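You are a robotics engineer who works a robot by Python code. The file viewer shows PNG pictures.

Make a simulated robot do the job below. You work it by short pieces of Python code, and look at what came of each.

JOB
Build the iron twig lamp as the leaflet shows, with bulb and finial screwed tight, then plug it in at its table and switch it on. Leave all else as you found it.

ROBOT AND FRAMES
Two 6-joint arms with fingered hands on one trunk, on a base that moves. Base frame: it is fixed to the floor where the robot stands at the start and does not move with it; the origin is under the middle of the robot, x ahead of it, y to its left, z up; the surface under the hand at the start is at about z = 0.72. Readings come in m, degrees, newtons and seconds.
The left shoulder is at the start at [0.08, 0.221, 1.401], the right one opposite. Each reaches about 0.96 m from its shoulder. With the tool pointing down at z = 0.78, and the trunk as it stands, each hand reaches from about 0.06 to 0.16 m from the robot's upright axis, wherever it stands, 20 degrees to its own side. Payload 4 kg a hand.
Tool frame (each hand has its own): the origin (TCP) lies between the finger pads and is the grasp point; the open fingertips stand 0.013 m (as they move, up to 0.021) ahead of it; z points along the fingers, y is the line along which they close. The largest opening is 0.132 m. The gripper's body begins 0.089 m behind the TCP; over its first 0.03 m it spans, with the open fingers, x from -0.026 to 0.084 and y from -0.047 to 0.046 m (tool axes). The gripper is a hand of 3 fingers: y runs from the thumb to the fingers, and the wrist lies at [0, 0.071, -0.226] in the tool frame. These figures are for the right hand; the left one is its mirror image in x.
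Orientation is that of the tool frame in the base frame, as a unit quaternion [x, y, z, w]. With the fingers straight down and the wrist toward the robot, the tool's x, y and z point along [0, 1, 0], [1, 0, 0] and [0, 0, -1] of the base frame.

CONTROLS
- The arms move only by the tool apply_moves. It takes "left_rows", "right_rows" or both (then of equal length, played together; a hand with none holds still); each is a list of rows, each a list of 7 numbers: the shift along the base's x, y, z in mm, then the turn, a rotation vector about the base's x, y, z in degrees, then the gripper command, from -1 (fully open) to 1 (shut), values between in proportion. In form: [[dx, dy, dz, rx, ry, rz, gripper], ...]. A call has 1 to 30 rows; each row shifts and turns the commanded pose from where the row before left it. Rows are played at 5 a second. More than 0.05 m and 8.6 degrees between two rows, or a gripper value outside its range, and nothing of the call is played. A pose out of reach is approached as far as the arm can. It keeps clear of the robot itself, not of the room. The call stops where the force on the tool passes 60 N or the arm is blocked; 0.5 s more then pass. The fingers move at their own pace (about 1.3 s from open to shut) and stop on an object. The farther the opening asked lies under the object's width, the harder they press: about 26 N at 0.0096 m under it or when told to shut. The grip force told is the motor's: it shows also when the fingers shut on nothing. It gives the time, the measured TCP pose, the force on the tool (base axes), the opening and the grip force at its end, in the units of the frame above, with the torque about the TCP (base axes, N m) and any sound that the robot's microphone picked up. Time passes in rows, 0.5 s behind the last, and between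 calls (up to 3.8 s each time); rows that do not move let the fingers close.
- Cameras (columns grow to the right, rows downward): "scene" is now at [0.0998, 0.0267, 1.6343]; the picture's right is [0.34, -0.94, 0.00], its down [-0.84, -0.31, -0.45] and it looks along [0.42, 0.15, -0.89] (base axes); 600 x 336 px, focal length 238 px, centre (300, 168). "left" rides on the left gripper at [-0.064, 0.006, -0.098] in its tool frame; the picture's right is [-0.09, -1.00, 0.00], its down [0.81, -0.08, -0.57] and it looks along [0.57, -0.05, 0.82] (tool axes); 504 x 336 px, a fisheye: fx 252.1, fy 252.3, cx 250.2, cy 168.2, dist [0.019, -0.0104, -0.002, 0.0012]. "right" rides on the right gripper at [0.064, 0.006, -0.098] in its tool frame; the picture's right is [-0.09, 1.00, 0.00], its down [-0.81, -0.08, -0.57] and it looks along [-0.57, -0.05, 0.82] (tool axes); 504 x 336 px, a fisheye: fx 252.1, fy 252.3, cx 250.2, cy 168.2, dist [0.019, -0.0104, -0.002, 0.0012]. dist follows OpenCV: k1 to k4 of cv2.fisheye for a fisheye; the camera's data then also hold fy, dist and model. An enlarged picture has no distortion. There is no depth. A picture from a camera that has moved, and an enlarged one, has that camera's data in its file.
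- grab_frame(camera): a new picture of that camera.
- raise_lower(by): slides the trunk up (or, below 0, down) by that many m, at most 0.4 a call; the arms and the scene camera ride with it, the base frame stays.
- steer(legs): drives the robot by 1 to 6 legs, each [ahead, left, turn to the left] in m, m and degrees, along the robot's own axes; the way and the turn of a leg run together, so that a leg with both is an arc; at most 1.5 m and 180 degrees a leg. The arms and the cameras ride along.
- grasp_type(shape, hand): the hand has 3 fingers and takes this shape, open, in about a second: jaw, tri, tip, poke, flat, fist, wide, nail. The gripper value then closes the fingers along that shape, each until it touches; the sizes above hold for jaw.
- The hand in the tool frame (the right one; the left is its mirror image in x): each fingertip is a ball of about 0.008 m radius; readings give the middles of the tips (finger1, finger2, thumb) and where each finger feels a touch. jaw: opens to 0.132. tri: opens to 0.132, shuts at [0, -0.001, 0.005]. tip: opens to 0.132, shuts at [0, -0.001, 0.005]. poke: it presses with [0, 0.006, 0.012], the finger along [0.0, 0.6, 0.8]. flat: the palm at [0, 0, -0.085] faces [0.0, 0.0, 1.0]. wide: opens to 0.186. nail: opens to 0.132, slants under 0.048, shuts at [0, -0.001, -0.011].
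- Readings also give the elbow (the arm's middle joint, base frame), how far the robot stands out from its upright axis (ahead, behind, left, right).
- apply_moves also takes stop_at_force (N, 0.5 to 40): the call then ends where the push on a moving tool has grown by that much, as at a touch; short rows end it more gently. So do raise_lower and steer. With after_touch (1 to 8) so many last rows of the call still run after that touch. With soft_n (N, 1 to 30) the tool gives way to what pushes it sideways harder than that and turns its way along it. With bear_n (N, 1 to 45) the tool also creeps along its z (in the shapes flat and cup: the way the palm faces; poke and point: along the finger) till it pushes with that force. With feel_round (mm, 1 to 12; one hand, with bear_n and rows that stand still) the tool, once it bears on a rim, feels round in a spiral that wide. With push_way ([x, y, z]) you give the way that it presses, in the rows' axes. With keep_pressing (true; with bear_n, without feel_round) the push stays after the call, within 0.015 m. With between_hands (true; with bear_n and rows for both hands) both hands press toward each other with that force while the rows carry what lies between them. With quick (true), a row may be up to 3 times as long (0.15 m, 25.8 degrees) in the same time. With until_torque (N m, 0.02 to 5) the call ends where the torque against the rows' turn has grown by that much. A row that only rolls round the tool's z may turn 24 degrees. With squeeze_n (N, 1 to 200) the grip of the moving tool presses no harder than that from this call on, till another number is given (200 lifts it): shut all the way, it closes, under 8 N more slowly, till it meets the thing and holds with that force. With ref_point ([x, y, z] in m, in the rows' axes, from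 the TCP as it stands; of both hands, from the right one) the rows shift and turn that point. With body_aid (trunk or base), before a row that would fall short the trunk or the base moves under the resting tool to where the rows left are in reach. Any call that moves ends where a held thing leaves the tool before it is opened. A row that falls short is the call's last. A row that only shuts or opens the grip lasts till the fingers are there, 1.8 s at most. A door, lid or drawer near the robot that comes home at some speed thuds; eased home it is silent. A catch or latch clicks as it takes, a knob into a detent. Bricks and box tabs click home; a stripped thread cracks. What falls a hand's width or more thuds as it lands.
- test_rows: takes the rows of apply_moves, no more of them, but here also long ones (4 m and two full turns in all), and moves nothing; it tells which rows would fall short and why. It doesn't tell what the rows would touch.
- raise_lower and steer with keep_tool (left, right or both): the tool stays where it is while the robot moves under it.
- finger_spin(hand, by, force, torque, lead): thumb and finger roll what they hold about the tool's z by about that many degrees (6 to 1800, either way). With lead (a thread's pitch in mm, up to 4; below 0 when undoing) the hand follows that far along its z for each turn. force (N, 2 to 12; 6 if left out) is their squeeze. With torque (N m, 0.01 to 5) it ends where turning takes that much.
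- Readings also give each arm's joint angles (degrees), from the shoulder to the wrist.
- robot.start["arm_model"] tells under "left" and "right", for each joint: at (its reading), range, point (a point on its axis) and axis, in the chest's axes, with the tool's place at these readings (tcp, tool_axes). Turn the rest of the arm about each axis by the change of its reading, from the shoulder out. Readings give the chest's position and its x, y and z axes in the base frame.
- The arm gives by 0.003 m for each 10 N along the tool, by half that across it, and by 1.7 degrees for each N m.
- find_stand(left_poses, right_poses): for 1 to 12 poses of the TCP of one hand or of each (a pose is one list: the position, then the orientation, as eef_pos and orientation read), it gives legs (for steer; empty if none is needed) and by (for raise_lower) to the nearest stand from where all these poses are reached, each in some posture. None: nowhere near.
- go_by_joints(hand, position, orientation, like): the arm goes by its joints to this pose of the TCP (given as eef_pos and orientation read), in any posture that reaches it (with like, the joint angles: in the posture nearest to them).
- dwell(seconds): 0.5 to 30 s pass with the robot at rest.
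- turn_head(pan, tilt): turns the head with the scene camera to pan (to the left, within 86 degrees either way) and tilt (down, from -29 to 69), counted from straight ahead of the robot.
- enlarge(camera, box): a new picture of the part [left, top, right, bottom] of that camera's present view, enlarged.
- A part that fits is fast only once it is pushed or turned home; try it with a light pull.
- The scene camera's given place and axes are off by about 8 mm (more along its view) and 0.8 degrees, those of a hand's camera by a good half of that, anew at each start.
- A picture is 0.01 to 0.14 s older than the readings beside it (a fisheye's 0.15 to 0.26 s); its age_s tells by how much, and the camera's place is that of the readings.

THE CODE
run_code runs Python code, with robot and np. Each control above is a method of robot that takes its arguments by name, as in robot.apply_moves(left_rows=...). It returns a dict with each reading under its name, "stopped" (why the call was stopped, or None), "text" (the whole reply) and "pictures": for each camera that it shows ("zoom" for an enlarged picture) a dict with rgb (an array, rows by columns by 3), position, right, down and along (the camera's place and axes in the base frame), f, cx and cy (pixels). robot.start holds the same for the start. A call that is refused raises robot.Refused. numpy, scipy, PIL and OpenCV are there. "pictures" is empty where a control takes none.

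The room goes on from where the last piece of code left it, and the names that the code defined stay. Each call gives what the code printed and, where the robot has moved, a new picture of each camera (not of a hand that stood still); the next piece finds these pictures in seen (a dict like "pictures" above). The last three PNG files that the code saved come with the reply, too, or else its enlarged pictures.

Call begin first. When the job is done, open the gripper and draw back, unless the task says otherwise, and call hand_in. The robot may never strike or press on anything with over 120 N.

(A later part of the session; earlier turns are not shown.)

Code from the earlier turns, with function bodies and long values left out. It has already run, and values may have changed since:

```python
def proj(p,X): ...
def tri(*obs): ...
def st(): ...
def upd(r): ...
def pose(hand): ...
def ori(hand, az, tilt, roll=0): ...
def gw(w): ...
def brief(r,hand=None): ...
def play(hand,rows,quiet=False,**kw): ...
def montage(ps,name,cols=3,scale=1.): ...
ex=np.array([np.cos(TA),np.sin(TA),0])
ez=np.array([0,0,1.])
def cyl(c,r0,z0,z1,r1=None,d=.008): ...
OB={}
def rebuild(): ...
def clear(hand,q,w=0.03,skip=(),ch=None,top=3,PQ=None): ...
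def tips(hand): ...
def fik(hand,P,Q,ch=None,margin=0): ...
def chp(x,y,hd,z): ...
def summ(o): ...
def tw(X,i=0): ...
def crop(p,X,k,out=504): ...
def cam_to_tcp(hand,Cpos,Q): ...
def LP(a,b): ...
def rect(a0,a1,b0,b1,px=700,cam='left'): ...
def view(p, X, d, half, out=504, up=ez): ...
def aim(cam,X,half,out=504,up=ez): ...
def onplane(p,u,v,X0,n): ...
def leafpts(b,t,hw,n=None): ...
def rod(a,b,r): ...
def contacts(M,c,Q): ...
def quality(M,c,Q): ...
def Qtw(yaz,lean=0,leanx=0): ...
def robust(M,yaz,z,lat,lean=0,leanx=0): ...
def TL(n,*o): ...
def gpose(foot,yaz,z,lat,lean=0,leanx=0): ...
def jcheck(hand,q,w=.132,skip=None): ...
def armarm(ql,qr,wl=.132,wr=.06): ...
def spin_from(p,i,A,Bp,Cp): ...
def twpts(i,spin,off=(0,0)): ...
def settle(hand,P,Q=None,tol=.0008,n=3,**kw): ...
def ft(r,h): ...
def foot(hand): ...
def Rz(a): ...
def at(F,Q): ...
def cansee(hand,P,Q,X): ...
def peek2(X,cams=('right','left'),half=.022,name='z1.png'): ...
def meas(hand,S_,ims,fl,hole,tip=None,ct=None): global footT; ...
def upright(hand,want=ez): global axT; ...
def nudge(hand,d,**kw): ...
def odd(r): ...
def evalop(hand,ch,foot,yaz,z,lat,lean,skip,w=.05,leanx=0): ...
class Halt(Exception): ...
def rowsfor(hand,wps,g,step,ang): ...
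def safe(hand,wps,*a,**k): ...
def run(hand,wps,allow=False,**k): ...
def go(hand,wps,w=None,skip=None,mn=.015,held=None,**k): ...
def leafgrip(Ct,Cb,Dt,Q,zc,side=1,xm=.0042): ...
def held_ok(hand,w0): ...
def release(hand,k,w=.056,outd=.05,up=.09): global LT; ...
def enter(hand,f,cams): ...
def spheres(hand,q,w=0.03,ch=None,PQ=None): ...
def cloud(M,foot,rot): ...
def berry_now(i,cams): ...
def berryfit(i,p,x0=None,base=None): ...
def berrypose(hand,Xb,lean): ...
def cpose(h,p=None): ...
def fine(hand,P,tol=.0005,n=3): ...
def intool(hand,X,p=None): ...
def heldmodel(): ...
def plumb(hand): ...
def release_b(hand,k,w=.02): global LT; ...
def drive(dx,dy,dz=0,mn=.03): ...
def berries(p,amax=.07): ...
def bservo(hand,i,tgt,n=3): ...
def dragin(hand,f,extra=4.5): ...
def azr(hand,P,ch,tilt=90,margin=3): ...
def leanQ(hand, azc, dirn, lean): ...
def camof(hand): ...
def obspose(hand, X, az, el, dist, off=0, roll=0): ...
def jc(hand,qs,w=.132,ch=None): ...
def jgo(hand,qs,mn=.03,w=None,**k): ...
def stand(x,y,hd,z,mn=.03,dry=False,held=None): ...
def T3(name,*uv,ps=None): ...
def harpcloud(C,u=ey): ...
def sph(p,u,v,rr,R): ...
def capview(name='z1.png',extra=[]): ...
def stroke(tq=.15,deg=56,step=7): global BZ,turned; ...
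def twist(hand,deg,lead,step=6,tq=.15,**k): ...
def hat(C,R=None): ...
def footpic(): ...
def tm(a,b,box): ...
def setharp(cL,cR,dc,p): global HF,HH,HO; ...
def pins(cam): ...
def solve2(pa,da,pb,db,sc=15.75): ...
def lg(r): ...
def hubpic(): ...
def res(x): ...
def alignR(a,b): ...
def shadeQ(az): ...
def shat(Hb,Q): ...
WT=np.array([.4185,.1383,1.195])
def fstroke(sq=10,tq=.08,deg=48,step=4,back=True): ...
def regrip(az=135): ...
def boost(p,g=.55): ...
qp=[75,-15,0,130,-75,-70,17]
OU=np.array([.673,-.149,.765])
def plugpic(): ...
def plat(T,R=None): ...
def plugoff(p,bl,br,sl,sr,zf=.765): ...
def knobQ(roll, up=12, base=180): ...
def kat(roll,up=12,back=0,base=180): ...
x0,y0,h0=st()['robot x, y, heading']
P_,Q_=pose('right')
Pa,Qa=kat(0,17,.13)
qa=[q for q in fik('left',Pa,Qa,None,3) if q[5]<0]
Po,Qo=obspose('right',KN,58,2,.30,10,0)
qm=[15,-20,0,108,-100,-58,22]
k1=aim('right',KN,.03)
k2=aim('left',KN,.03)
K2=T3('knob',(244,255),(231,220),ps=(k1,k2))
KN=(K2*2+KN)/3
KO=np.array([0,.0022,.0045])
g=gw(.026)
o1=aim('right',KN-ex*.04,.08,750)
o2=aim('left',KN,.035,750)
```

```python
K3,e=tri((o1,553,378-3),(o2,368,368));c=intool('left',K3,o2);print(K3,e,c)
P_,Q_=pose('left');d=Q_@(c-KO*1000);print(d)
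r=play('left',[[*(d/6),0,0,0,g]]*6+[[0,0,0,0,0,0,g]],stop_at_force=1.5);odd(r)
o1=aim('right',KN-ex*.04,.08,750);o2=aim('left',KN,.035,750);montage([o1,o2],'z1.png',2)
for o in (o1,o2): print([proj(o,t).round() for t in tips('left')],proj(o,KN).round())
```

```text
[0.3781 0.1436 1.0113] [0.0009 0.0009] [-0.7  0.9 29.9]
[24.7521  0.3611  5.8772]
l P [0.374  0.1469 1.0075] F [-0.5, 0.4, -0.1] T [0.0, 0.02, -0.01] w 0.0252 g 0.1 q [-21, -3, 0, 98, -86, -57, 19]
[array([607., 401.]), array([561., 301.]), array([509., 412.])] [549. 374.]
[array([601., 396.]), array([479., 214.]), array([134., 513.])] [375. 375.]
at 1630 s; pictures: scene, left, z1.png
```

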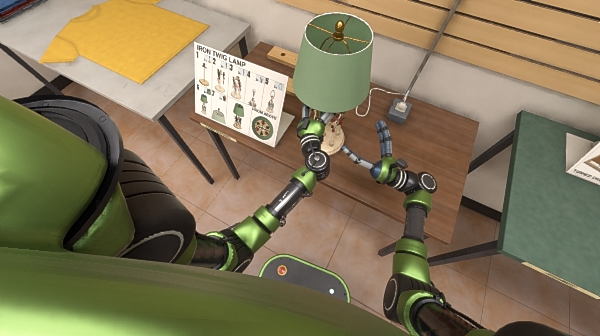

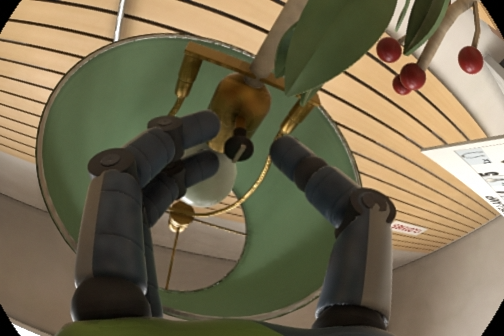

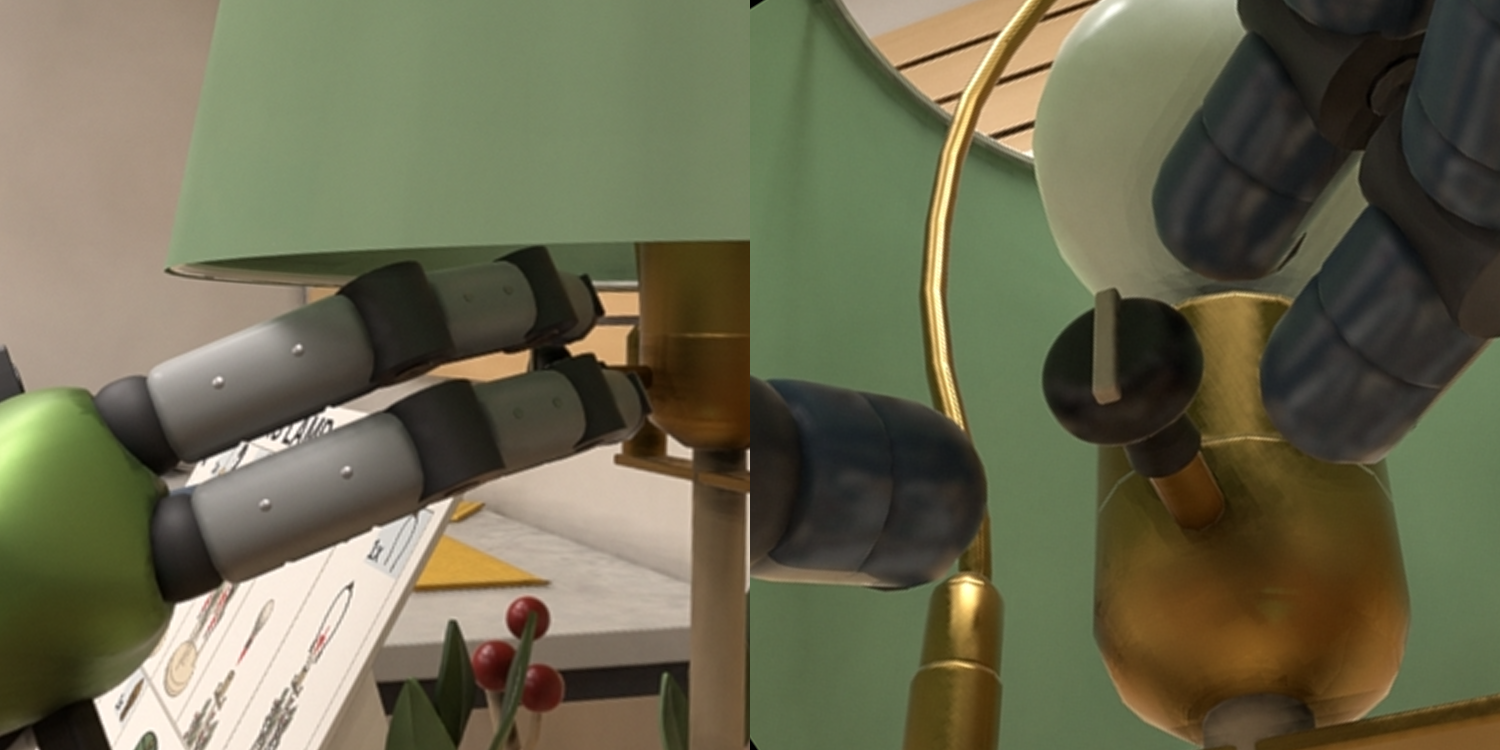

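```python
K3,e=tri((o1,553,378-4),(o2,373,371));c=intool('left',K3,o2);print(K3,e,c)
assert np.abs(c-KO*1000).max()<2.5
r=play('left',[[0,0,0,0,0,0,gw(.018)]]*2+[[0,0,0,0,0,0,1]]*4,squeeze_n=7);odd(r);print(r['left_fingertips'],r.get('left_touch'))
o1=aim('right',KN-ex*.04,.08,750);o2=aim('left',KN,.035,750);montage([o1,o2],'z1.png',2)
```

```text
[0.3781 0.1432 1.0113] [0.0006 0.0006] [-0.   2.5  4.2]
l P [0.3744 0.1466 1.0077] F [0.9, -0.4, 0.3] T [-0.02, 0.01, 0.05] w 0.0068 g 4.5 q [-22, -3, 0, 98, -86, -57, 19]
[[-0.0124, 0.0093, 0.005], [0.0119, 0.0115, 0.0051], [0.0005, -0.0118, 0.0042]] [[-0.0058, 0.0065, 0.003], [0.0065, 0.0078, 0.0061], [0.0008, -0.005, 0.0044]]
at 1633 s; pictures: scene, left, z1.png
```

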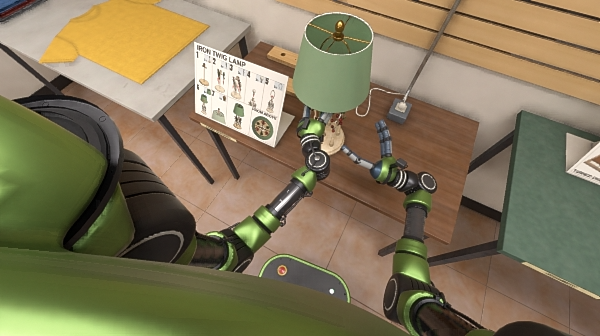

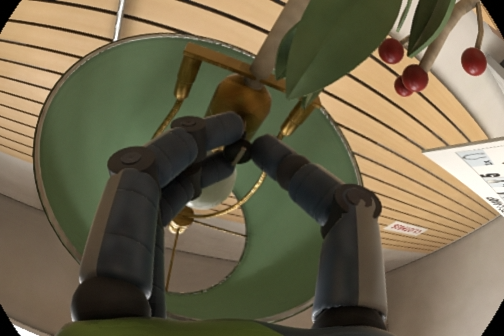

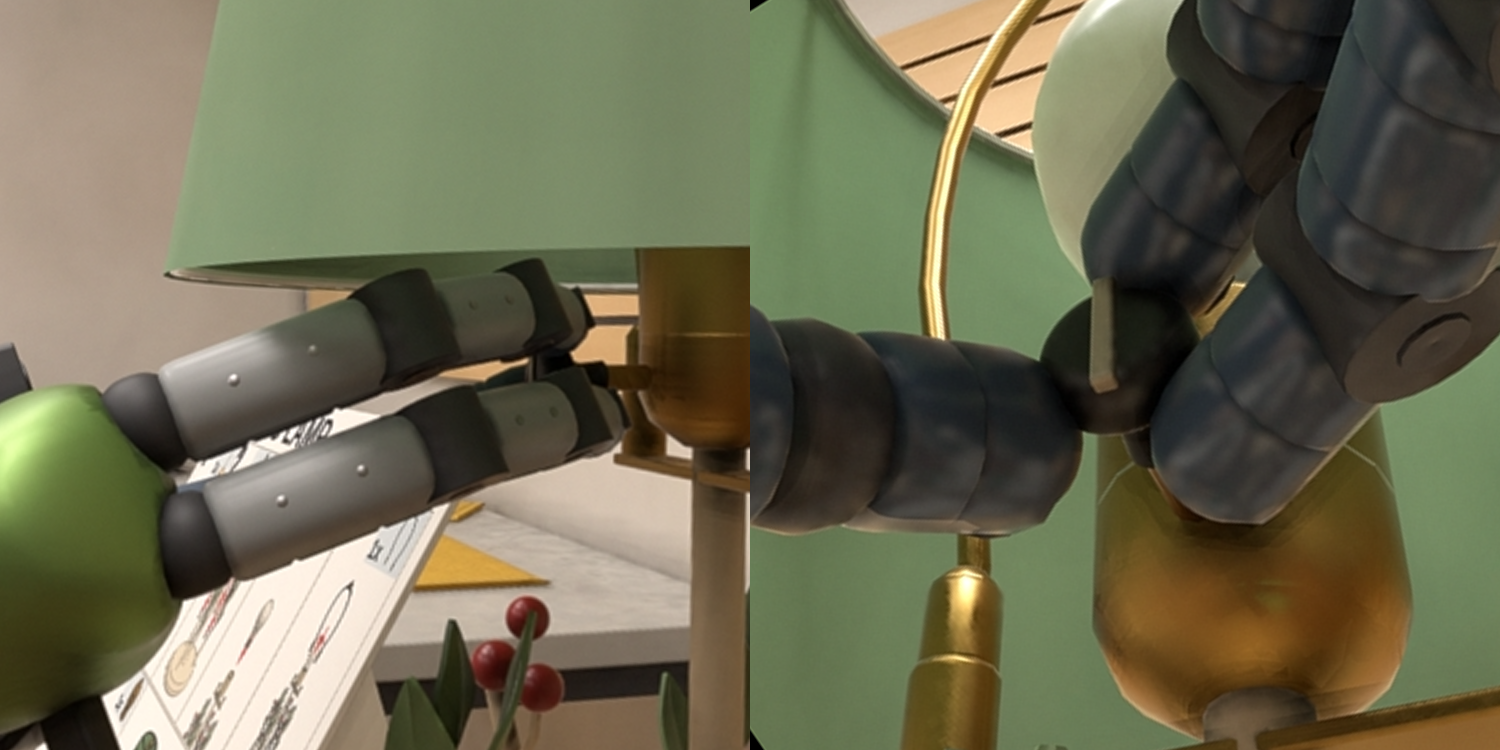

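```python
def kturn(deg,step=2.5):
    P_,Q_=pose('left');n=int(round(abs(deg)/step))
    return play('left',[[0,0,0,*(ex*deg/n),1]]*n+[[0,0,0,0,0,0,1]]*3,ref_point=[float(x) for x in Q_@np.array([0,.003,.0045])],stop_at_force=5,quiet=True)
ims=[]
for i in range(5):
    r=kturn(10);odd(r);print(r['left_torque'],r['left_contact_force'],r['left_width'],r['left_grasp_force'],r.get('left_touch'))
    if i in(1,3,4): ims.append(aim('left',KN,.035))
    if r['stopped'] or 'heard' in r['text']: break
ims+=[aim('right',KN-ex*.04,.09),aim('left',KN+ez*.04,.12)];montage(ims,'z1.png',3)
```

```text
[-0.04, -0.02, -0.01] [1.3, 0.7, 0.3] 0.0068 6.6 [[-0.0066, 0.0058, 0.0017], [0.0068, 0.0085, 0.0056], [0.0005, -0.0052, 0.0042]]
[-0.04, 0.0, 0.02] [0.3, 1.9, -0.7] 0.0053 7.3 [[-0.0063, 0.0066, 0.0014], [0.0062, 0.0075, 0.0058], [0.0002, -0.0047, 0.0054]]
[-0.02, -0.01, 0.01] [-0.4, 1.4, 0.0] 0.0052 6.9 [[-0.0055, 0.006, 0.0023], [0.0069, 0.0082, 0.0058], [0.0006, -0.0046, 0.0049]]
[-0.03, -0.02, -0.01] [0.7, 2.1, 0.5] 0.0052 6.8 [[-0.0056, 0.0059, 0.0016], [0.0069, 0.0073, 0.0062], [0.0, -0.0048, 0.0035]]
[-0.04, -0.03, 0.03] [1.1, 2.2, 2.0] 0.0066 6.8 [[-0.006, 0.0058, 0.0028], [0.007, 0.008, 0.0057], [-0.0004, -0.0049, 0.0044]]
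Traceback (most recent call last):
  File "code51", line 12, in aim
    return view(look(cam,X,h),X,None,half,out,up)
                ~~~~^^^^^^^^^
  File "code13", line 21, in look
    return shot(cam,[u-half,v-hv,u+half,v+hv],name)
  File "code13", line 6, in shot
    full=dict(grab(cam));p=full if box is None else dict(zoom(cam,[int(round(b)) for b in box]))
                                                         ~~~~^^^^^^^^^^^^^^^^^^^^^^^^^^^^^^^^^^
  File "code1", line 9, in zoom
    r=robot.enlarge(camera=cam,box=box)
Refused: -151 is not a number from 0 to 336
at 1641 s; pictures: scene, left, 3060_zoom.png, 3065_zoom.png, 3069_zoom.png
```

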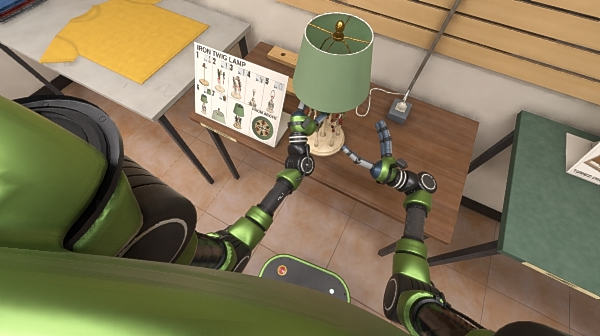

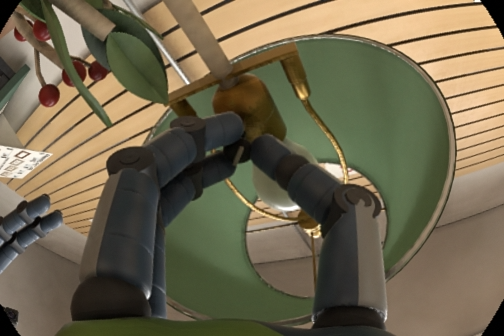

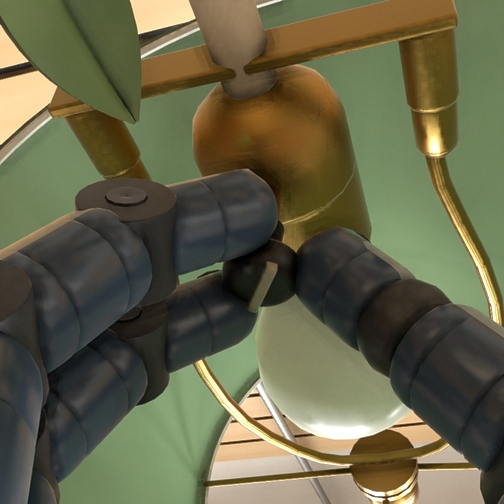

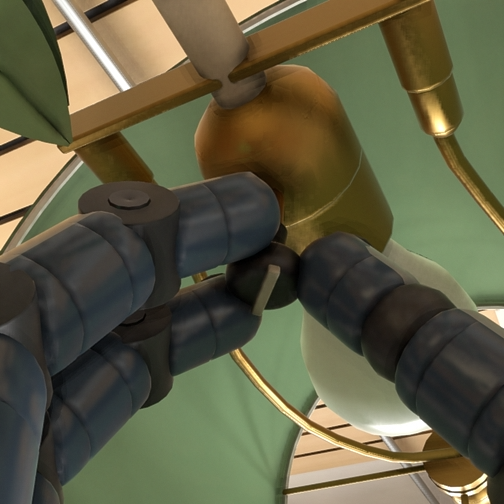

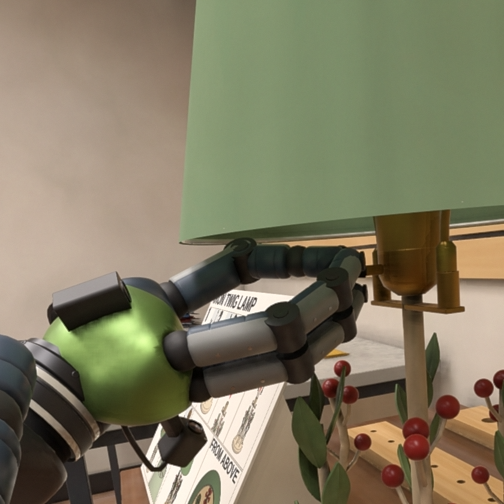

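```python
import inspect
print(pose('left'))
r=robot.dwell(seconds=0.5); print(r['text'])
for c in ['left','right','scene']:
    p=robot.grab_frame(camera=c)['pictures'][c]
    from PIL import Image
    Image.fromarray(p['rgb']).resize((p['rgb'].shape[1]*2,p['rgb'].shape[0]*2)).save(f'/tmp/{c}.png')
```

```text
(array([0.3747, 0.1479, 1.0108]), array([[-0.351 , -0.1089,  0.93  ],
       [-0.4356, -0.8602, -0.2651],
       [ 0.8289, -0.4981,  0.2545]]))
clock: 1641.3
left_eef_pos: [0.3747, 0.1479, 1.0108]
left_orientation: [0.56, -0.243, 0.785, -0.104]
left_contact_force: [2.4, 1.2, 1.9]
left_mean force: [1.66, 2.16, 2.33]
left_torque: [-0.03, 0.01, -0.02]
left_width: 0.0066
left_grasp_force: 6.5
left_shape: tip
left_fingertips: [[-0.0126, 0.0091, 0.0045], [0.0117, 0.0109, 0.0057], [0.0002, -0.011, 0.0026]]
left_touch: [[-0.0062, 0.006, 0.0036], [0.0064, 0.0086, 0.0064], [0.0003, -0.0044, 0.005]]
left_joint angles: [-11.8, -3.5, 0.0, 90.6, -137.6, -48.3, 23.6]
left_elbow: [-0.1804, 0.2137, 0.9726]
right_eef_pos: [0.2752, -0.012, 0.9984]
right_orientation: [0.484, 0.265, 0.729, -0.405]
right_contact_force: [0.1, 0.0, -0.3]
right_mean force: [0.33, -0.01, 0.03]
right_torque: [0.01, 0.04, 0.01]
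right_width: 0.1306
right_grasp_force: 0.2
right_shape: jaw
right_fingertips: [[0.0116, 0.0743, 0.0059], [-0.0122, 0.0744, 0.0049], [-0.0002, -0.0751, 0.004]]
right_joint angles: [0.5, 6.3, 0.0, 78.1, 106.9, -102.0, -17.3]
right_elbow: [-0.1125, -0.2225, 0.9799]
trunk travel left (down, up): [-0.603, 0.237]
robot x, y, heading: [-0.2696, 0.0002, 0.0]
stands out: [0.667, 0.29, 0.306, 0.293]
chest position: [-0.2691, -0.0009, 1.3514]
chest axes: [[1.0, -0.0012, -0.0019], [0.0012, 1.0, -0.0003], [0.0019, 0.0003, 1.0]]
head pan, tilt: [20.1, 63.0]
at 1641 s; pictures: scene, left.png, right.png, scene.png
```

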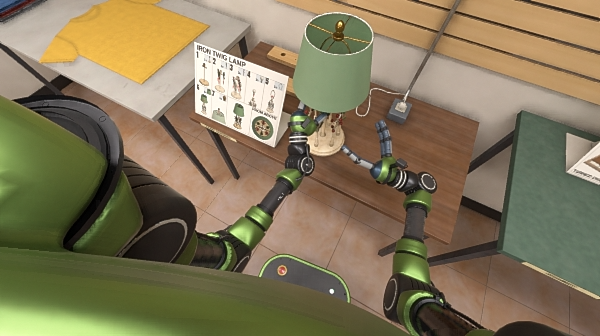

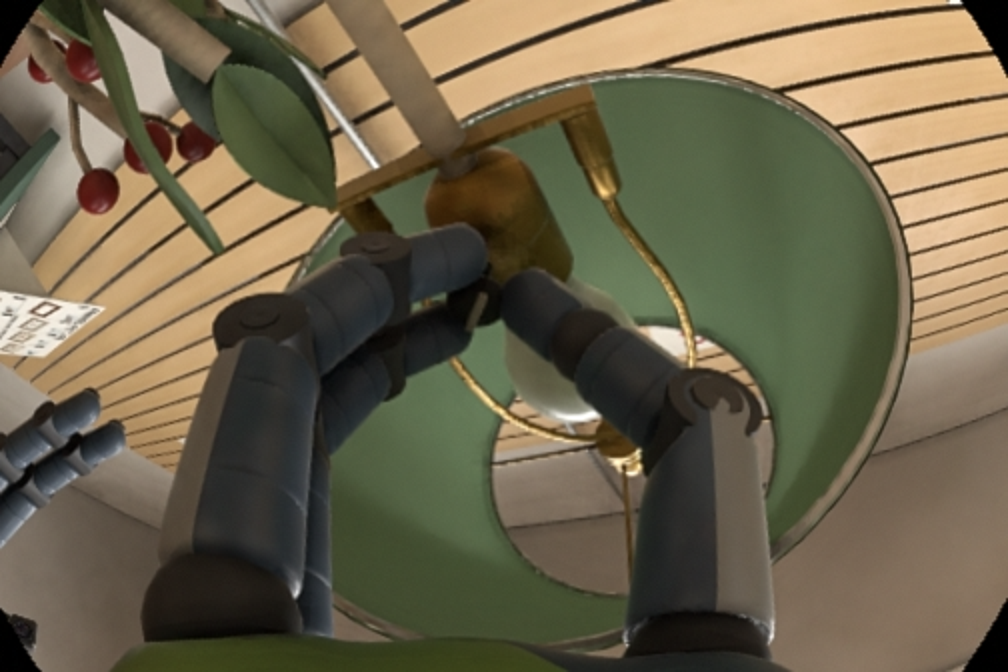

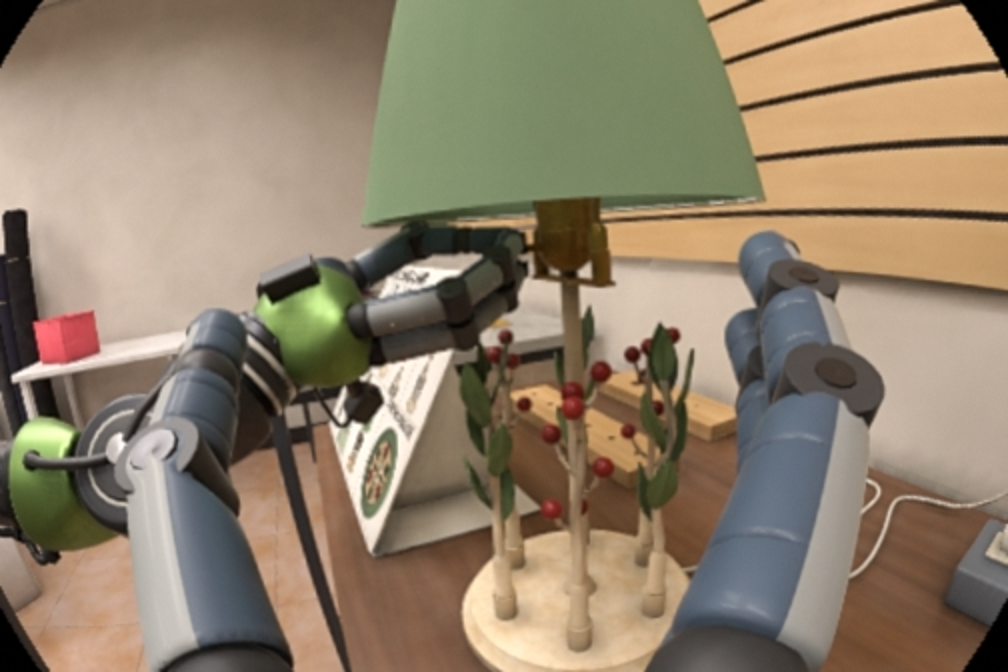

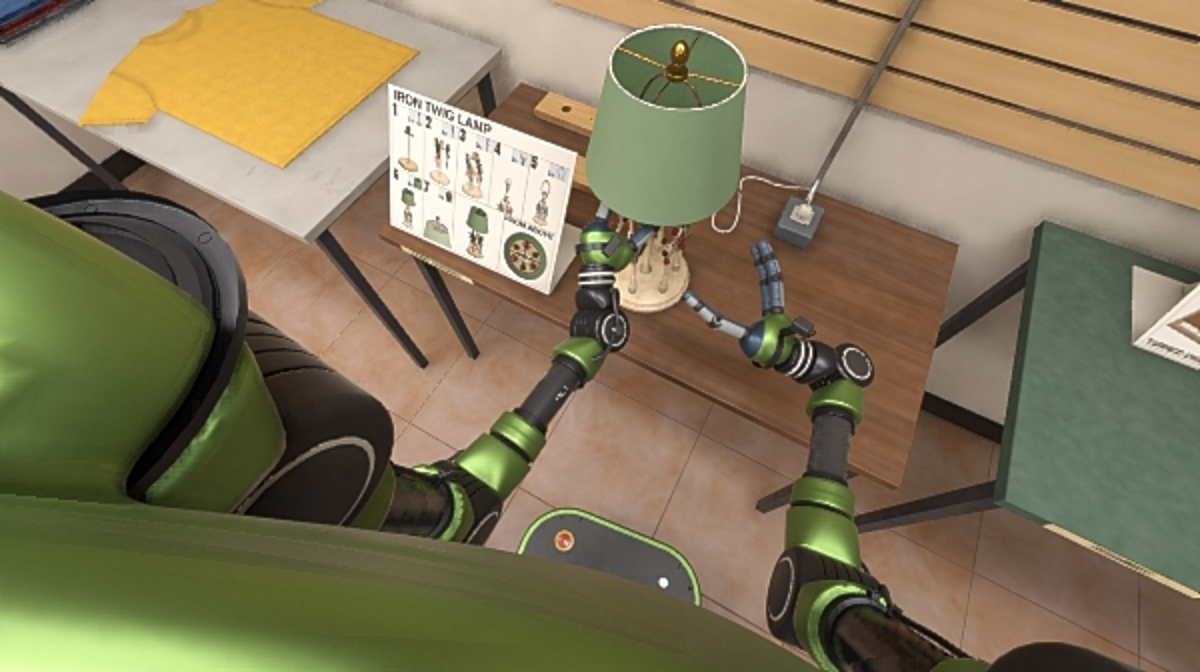

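```python
a=aim('left',KN,.02)
r=play('left',[[0,0,0,0,0,0,gw(.022)]]*5); odd(r)
b=aim('left',KN,.02)
print(type(a))
montage([a,b]) if True else None
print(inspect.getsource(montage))
```

```text
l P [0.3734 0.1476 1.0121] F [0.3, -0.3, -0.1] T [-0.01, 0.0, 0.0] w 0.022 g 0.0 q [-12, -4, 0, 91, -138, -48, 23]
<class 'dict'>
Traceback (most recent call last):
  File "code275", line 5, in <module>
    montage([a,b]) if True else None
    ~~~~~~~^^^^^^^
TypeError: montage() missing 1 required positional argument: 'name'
at 1643 s; pictures: scene, left, 3082_zoom.png, 3087_zoom.png
```

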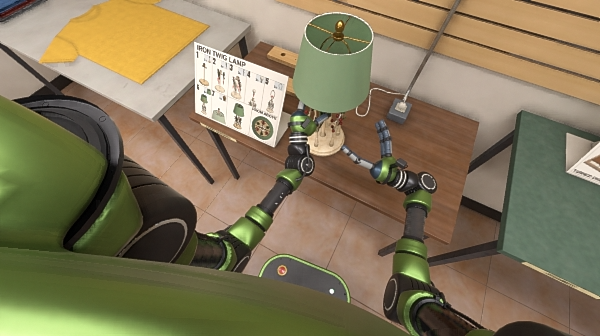

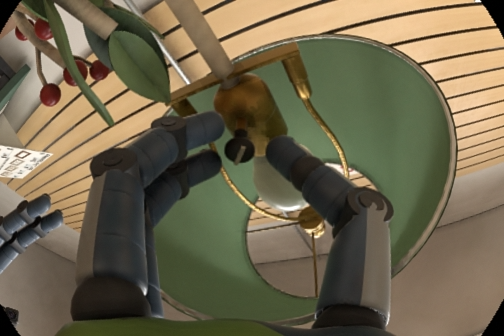

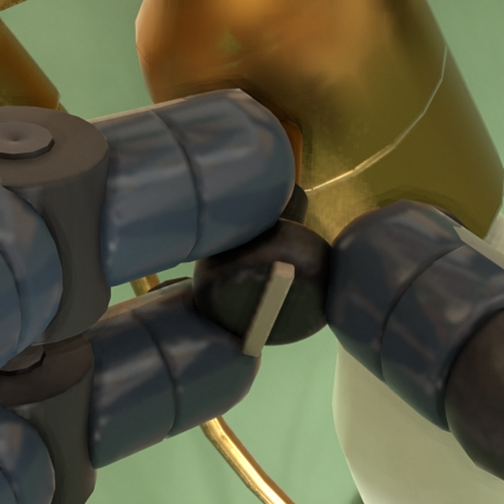

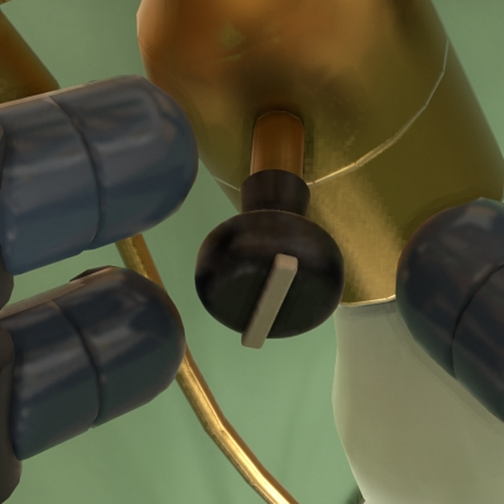

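```python
r=play('left',[[0,0,0,0,0,0,gw(.026)]]*3,quiet=True)
r=go('left',[kat(5,17),kat(-20,17)],w=.026,mn=.005,skip=['stem'],ang=4,stop_at_force=4); odd(r)
print(pose('left')[0],kat(-20,17)[0])
b=aim('left',KN,.02)
```

```text
clear (0.008, 'shade', 'fing', 0, 1, 7) arm-arm 0.025 end q [-21, -2, 0, 98, -86, -57, 19] held 
l P [0.3745 0.1459 1.0091] F [0.3, -0.7, -0.5] T [0.0, -0.02, -0.01] w 0.0258 g 0.0 q [-22, -3, 0, 98, -86, -58, 19]
  err mm [0.9 0.5 0.1] deg [ 0.14 -0.   -0.02]
[0.3745 0.1459 1.0091] [0.3736 0.1454 1.009 ]
at 1648 s; pictures: scene, left, 3095_zoom.png
```

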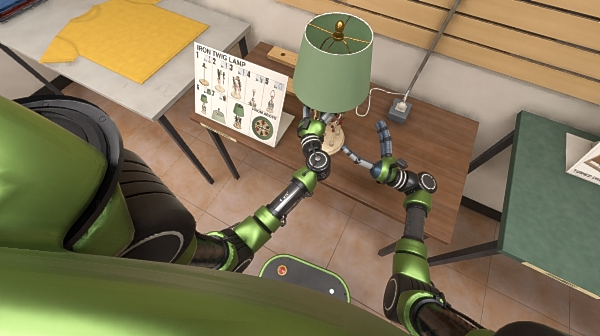

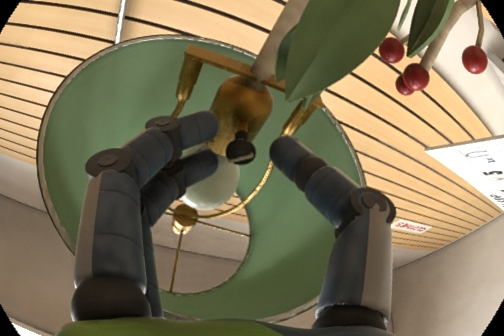

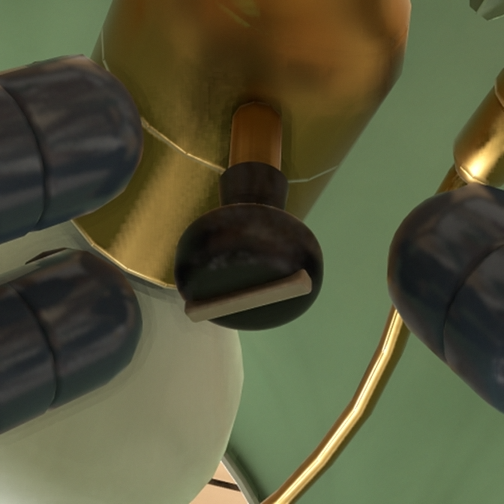

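```python
d=(np.array([0.3744,0.1464,1.0080])-pose('left')[0])*1000
r=play('left',[[*(d/2),0,0,0,gw(.026)]]*2+[[0,0,0,0,0,0,gw(.026)]]*2)
r=play('left',[[0,0,0,0,0,0,1]]*8,squeeze_n=7); odd(r)
print(r['left_touch'],r['left_fingertips'])
a=aim('left',KN,.02)
for i in range(2):
    r=kturn(10); brief(r,'left'); odd(r)
    if 'sound' in r['text'] or r['stopped']: break
b=aim('left',KN,.03)
```

```text
l P [0.3735 0.1461 1.0064] F [0.8, -0.1, 0.1] T [0.01, 0.0, 0.0] w 0.0258 g 0.0 q [-22, -3, 0, 98, -86, -58, 19]
l P [0.374  0.1464 1.0063] F [1.6, 1.5, 0.0] T [0.03, -0.01, 0.02] w 0.0071 g 6.8 q [-22, -3, 0, 98, -86, -58, 19]
[[-0.0051, 0.0042, 0.0028], [0.0082, 0.009, 0.0064], [0.0013, -0.005, 0.0049]] [[-0.0126, 0.0053, 0.0038], [0.0124, 0.0132, 0.005], [-0.0005, -0.0113, 0.0032]]
l P [0.3744 0.1467 1.0077] F [-0.4, 1.1, 0.6] T [0.0, 0.04, 0.04] w 0.006 g 4.9 q [-20, -3, 0, 96, -95, -56, 19]
l P [0.3748 0.1474 1.0074] F [0.2, 1.9, -1.1] T [-0.01, 0.01, -0.01] w 0.0069 g 7.6 q [-19, -3, 0, 94, -106, -54, 20]
at 1655 s; pictures: scene, left, 3102_zoom.png, 3108_zoom.png
```

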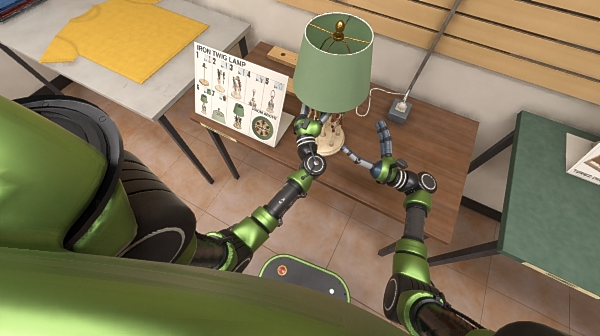

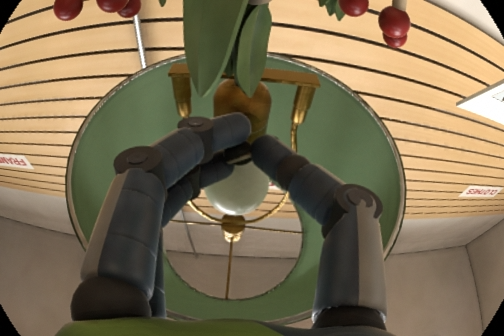

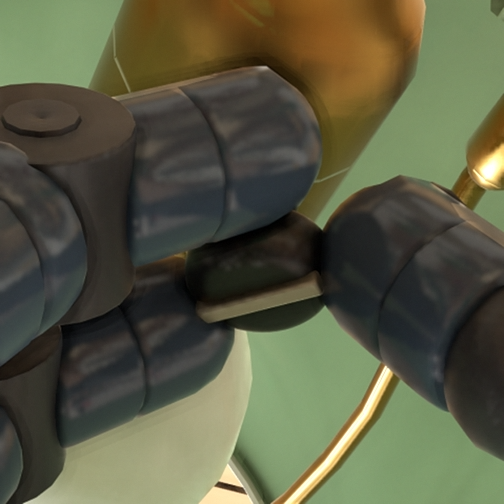

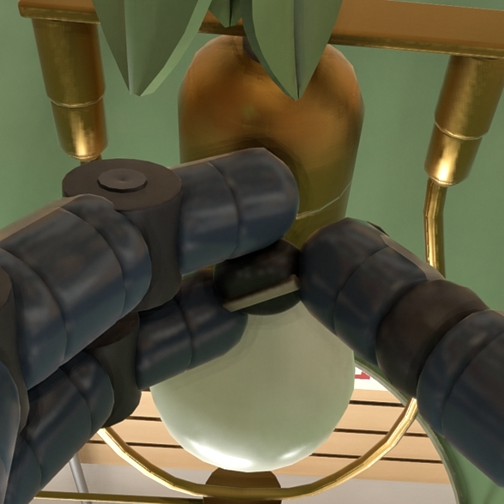

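```python
for i in range(6):
    r=kturn(5); brief(r,'left'); odd(r)
    if 'sound' in r['text'] or r['stopped']: break
b=aim('left',KN,.03)
```

```text
l P [0.3749 0.1477 1.0075] F [0.5, 1.7, -0.1] T [-0.01, -0.02, 0.0] w 0.0069 g 7.0 q [-18, -3, 0, 93, -110, -53, 20]
l P [0.375  0.1477 1.0078] F [-1.3, 3.2, 0.2] T [-0.03, -0.03, 0.01] w 0.0069 g 6.4 q [-17, -3, 0, 92, -116, -52, 21]
l P [0.3757 0.1483 1.0092] F [-0.7, 2.9, 0.3] T [-0.02, 0.01, 0.01] w 0.0069 g 6.8 q [-16, -3, 0, 92, -121, -51, 21]
l P [0.3757 0.1484 1.0096] F [-1.0, 4.2, -0.4] T [-0.01, 0.0, -0.01] w 0.0063 g 7.0 q [-14, -3, 0, 91, -127, -50, 22]
l P [0.3754 0.1485 1.0099] F [-1.1, 4.2, 1.1] T [0.01, -0.04, -0.01] w 0.0063 g 6.7 q [-13, -3, 0, 91, -132, -49, 22]
l P [0.3754 0.1486 1.0103] F [-0.2, 3.5, 0.0] T [-0.04, -0.01, 0.02] w 0.0063 g 6.9 q [-12, -3, 0, 90, -138, -49, 23]
heard click
   ! ['heard: click']
at 1662 s; pictures: scene, left, 3119_zoom.png
```

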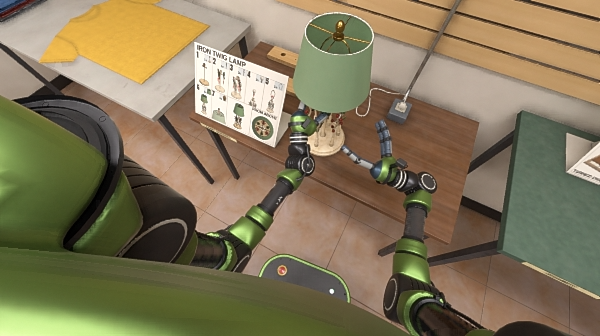

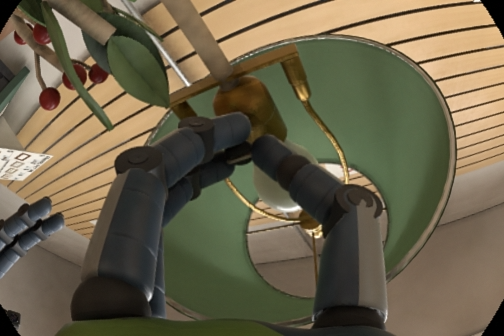

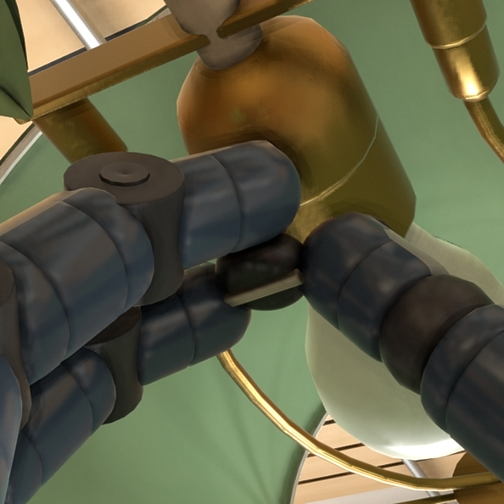

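```python
r=play('left',[[0,0,0,0,0,0,gw(.026)]]*5); odd(r)
r=robot.dwell(seconds=2); odd(r)
b=aim('left',KN+np.array([.02,0,.02]),.04)
c=aim('scene',OU,.12)
d=aim('scene',[.419,.138,1.15],.2)
```

```text
l P [0.3745 0.1478 1.0106] F [-0.2, 0.2, 0.1] T [0.01, 0.0, 0.04] w 0.0276 g 0.1 q [-12, -3, 0, 90, -138, -49, 24]
at 1667 s; pictures: scene, left, 3126_zoom.png, 3130_zoom.png, 3134_zoom.png
```

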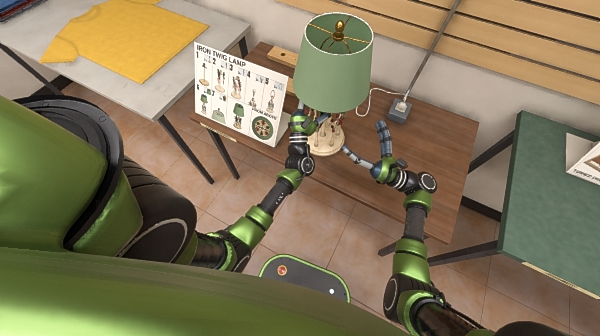

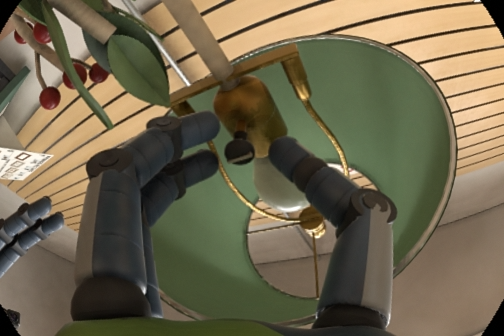

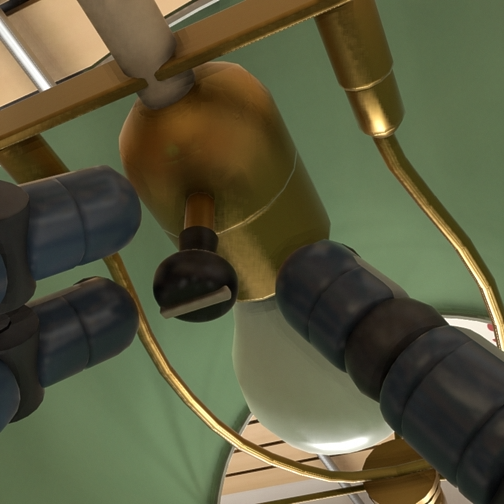

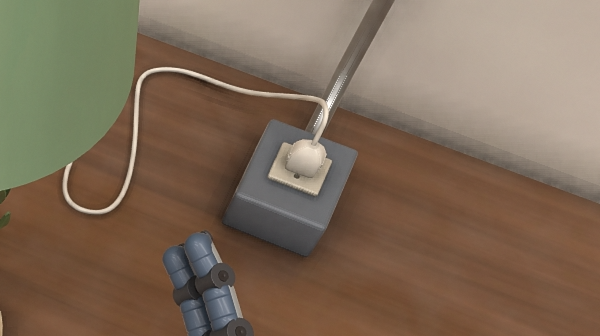

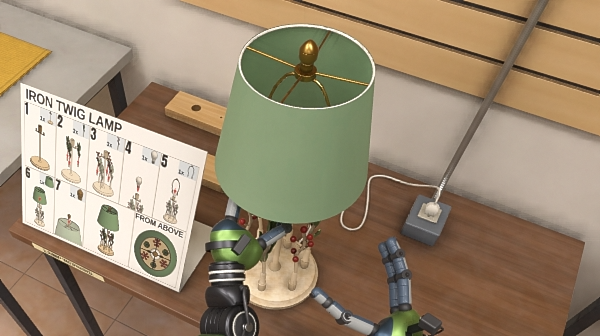

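```python
ims=[]
for pan,tilt in [(-10,25),(-10,-10),(40,10),(-55,10)]:
    r=upd(robot.turn_head(pan=pan,tilt=tilt))
    p=robot.grab_frame(camera='scene')['pictures']['scene']; ims.append(p['rgb'])
M=np.vstack([np.hstack(ims[:2]),np.hstack(ims[2:])])
Image.fromarray(M).resize((1800,1008),Image.LANCZOS).save('/tmp/wall.png')
```

```text
at 1673 s; pictures: scene, wall.png
```

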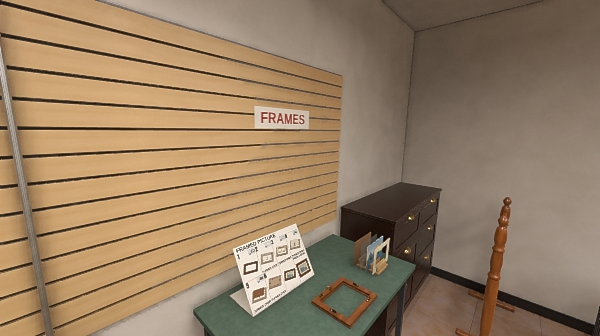

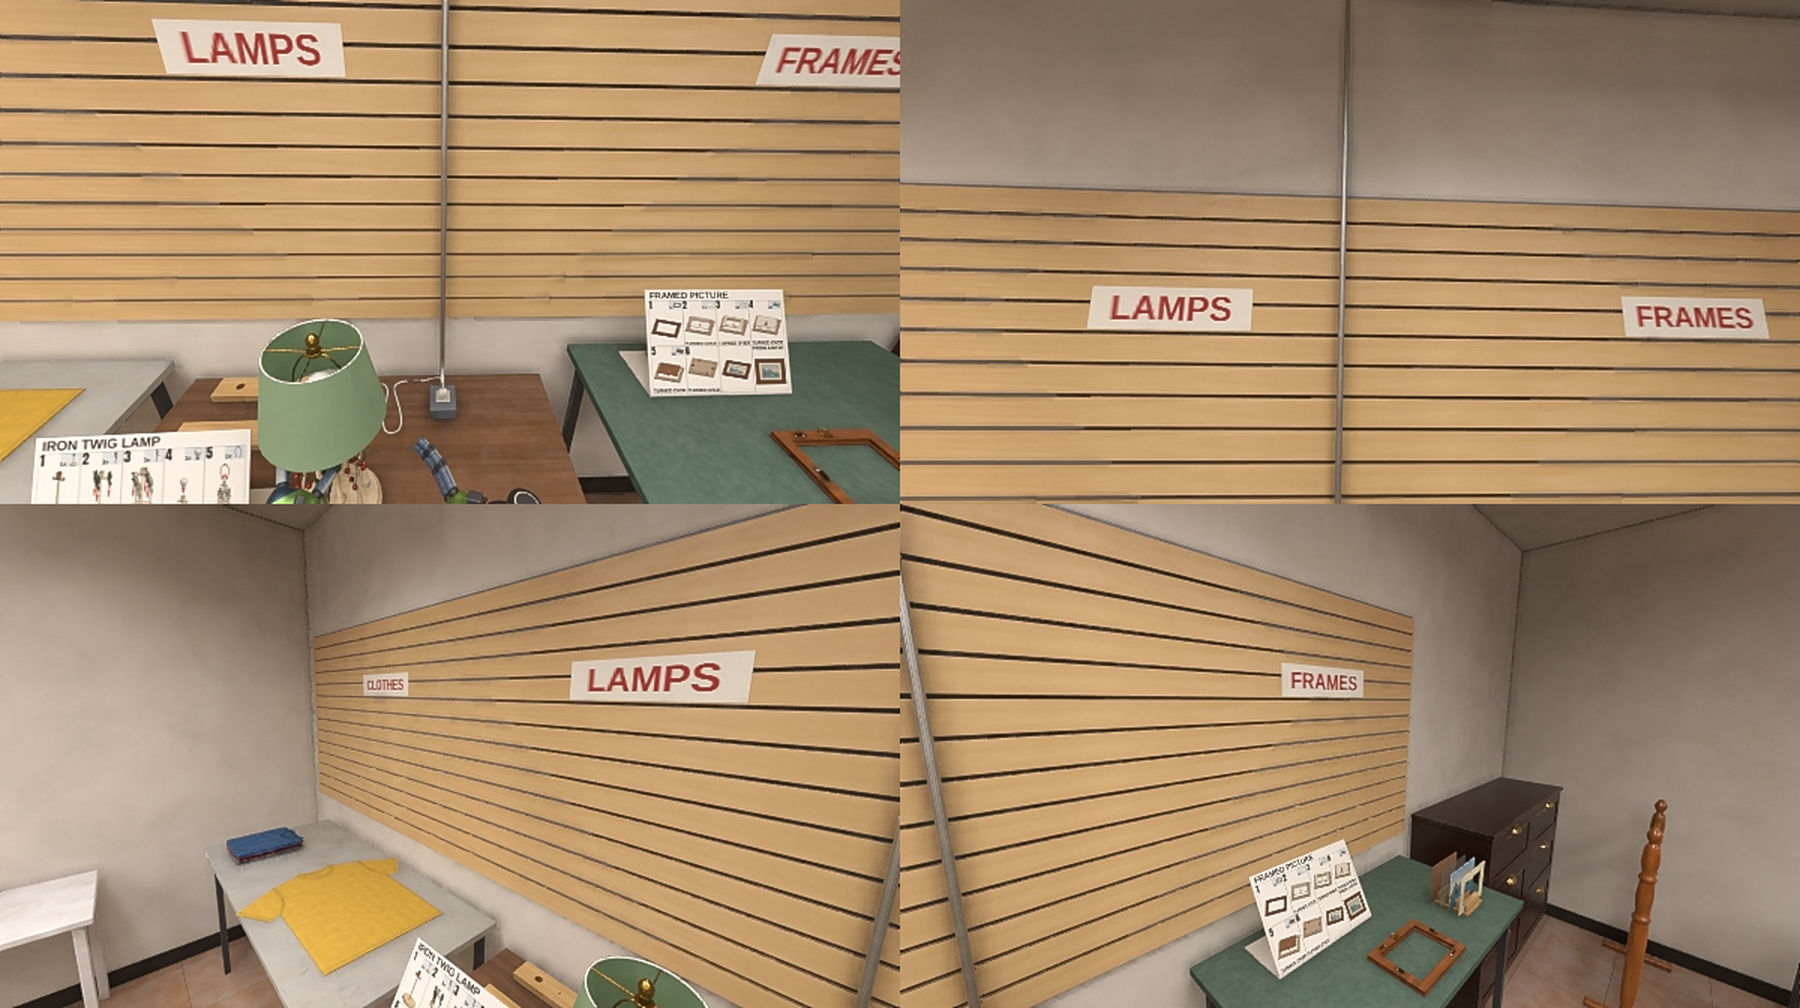

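```python
r=upd(robot.turn_head(pan=35,tilt=55))
p=robot.grab_frame(camera='scene')['pictures']['scene']
Image.fromarray(p['rgb']).resize((1200,672),Image.LANCZOS).save('/tmp/s.png')
```

```text
at 1675 s; pictures: scene, s.png
```

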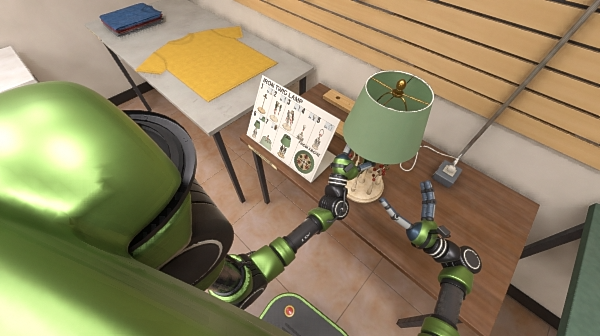

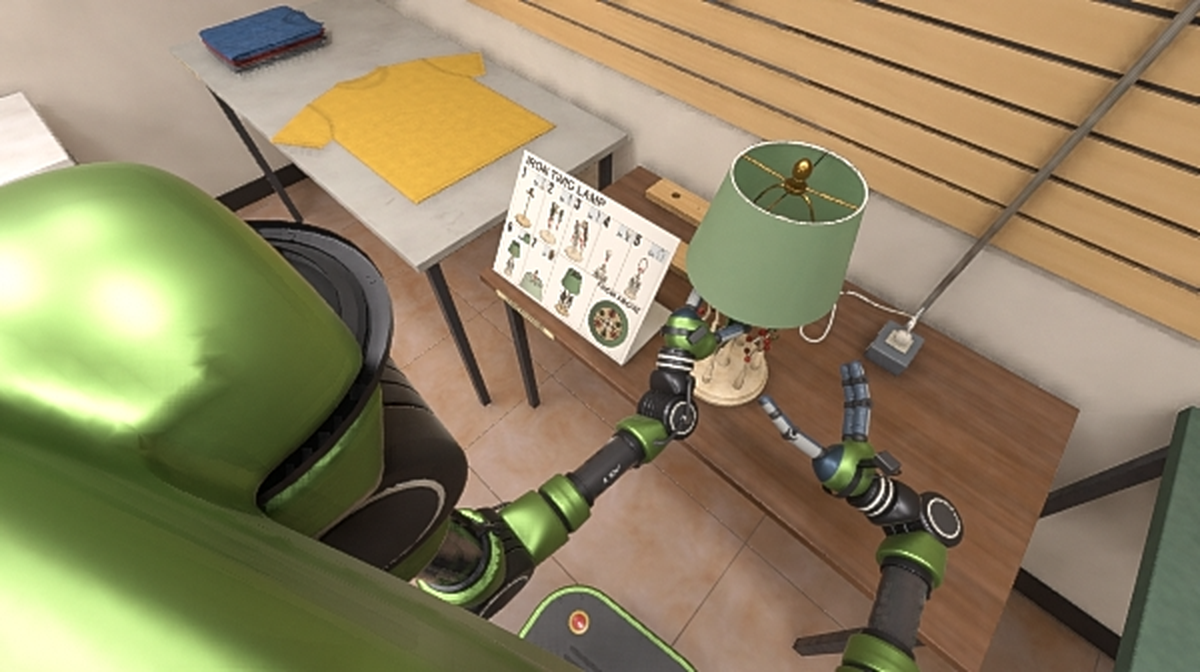

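```python
z=robot.enlarge(camera='scene',box=[238,138,288,176])['pictures']['zoom']['rgb']
Image.fromarray(z).resize((z.shape[1]*2,z.shape[0]*2),Image.LANCZOS).rotate(38,resample=Image.BICUBIC).save('/tmp/lab.png')
z=robot.enlarge(camera='scene',box=[240,70,345,185])['pictures']['zoom']['rgb']
Image.fromarray(z).resize((z.shape[1]*2,z.shape[0]*2),Image.LANCZOS).save('/tmp/leaf.png')
```

```text
at 1675 s; pictures: lab.png, leaf.png
```

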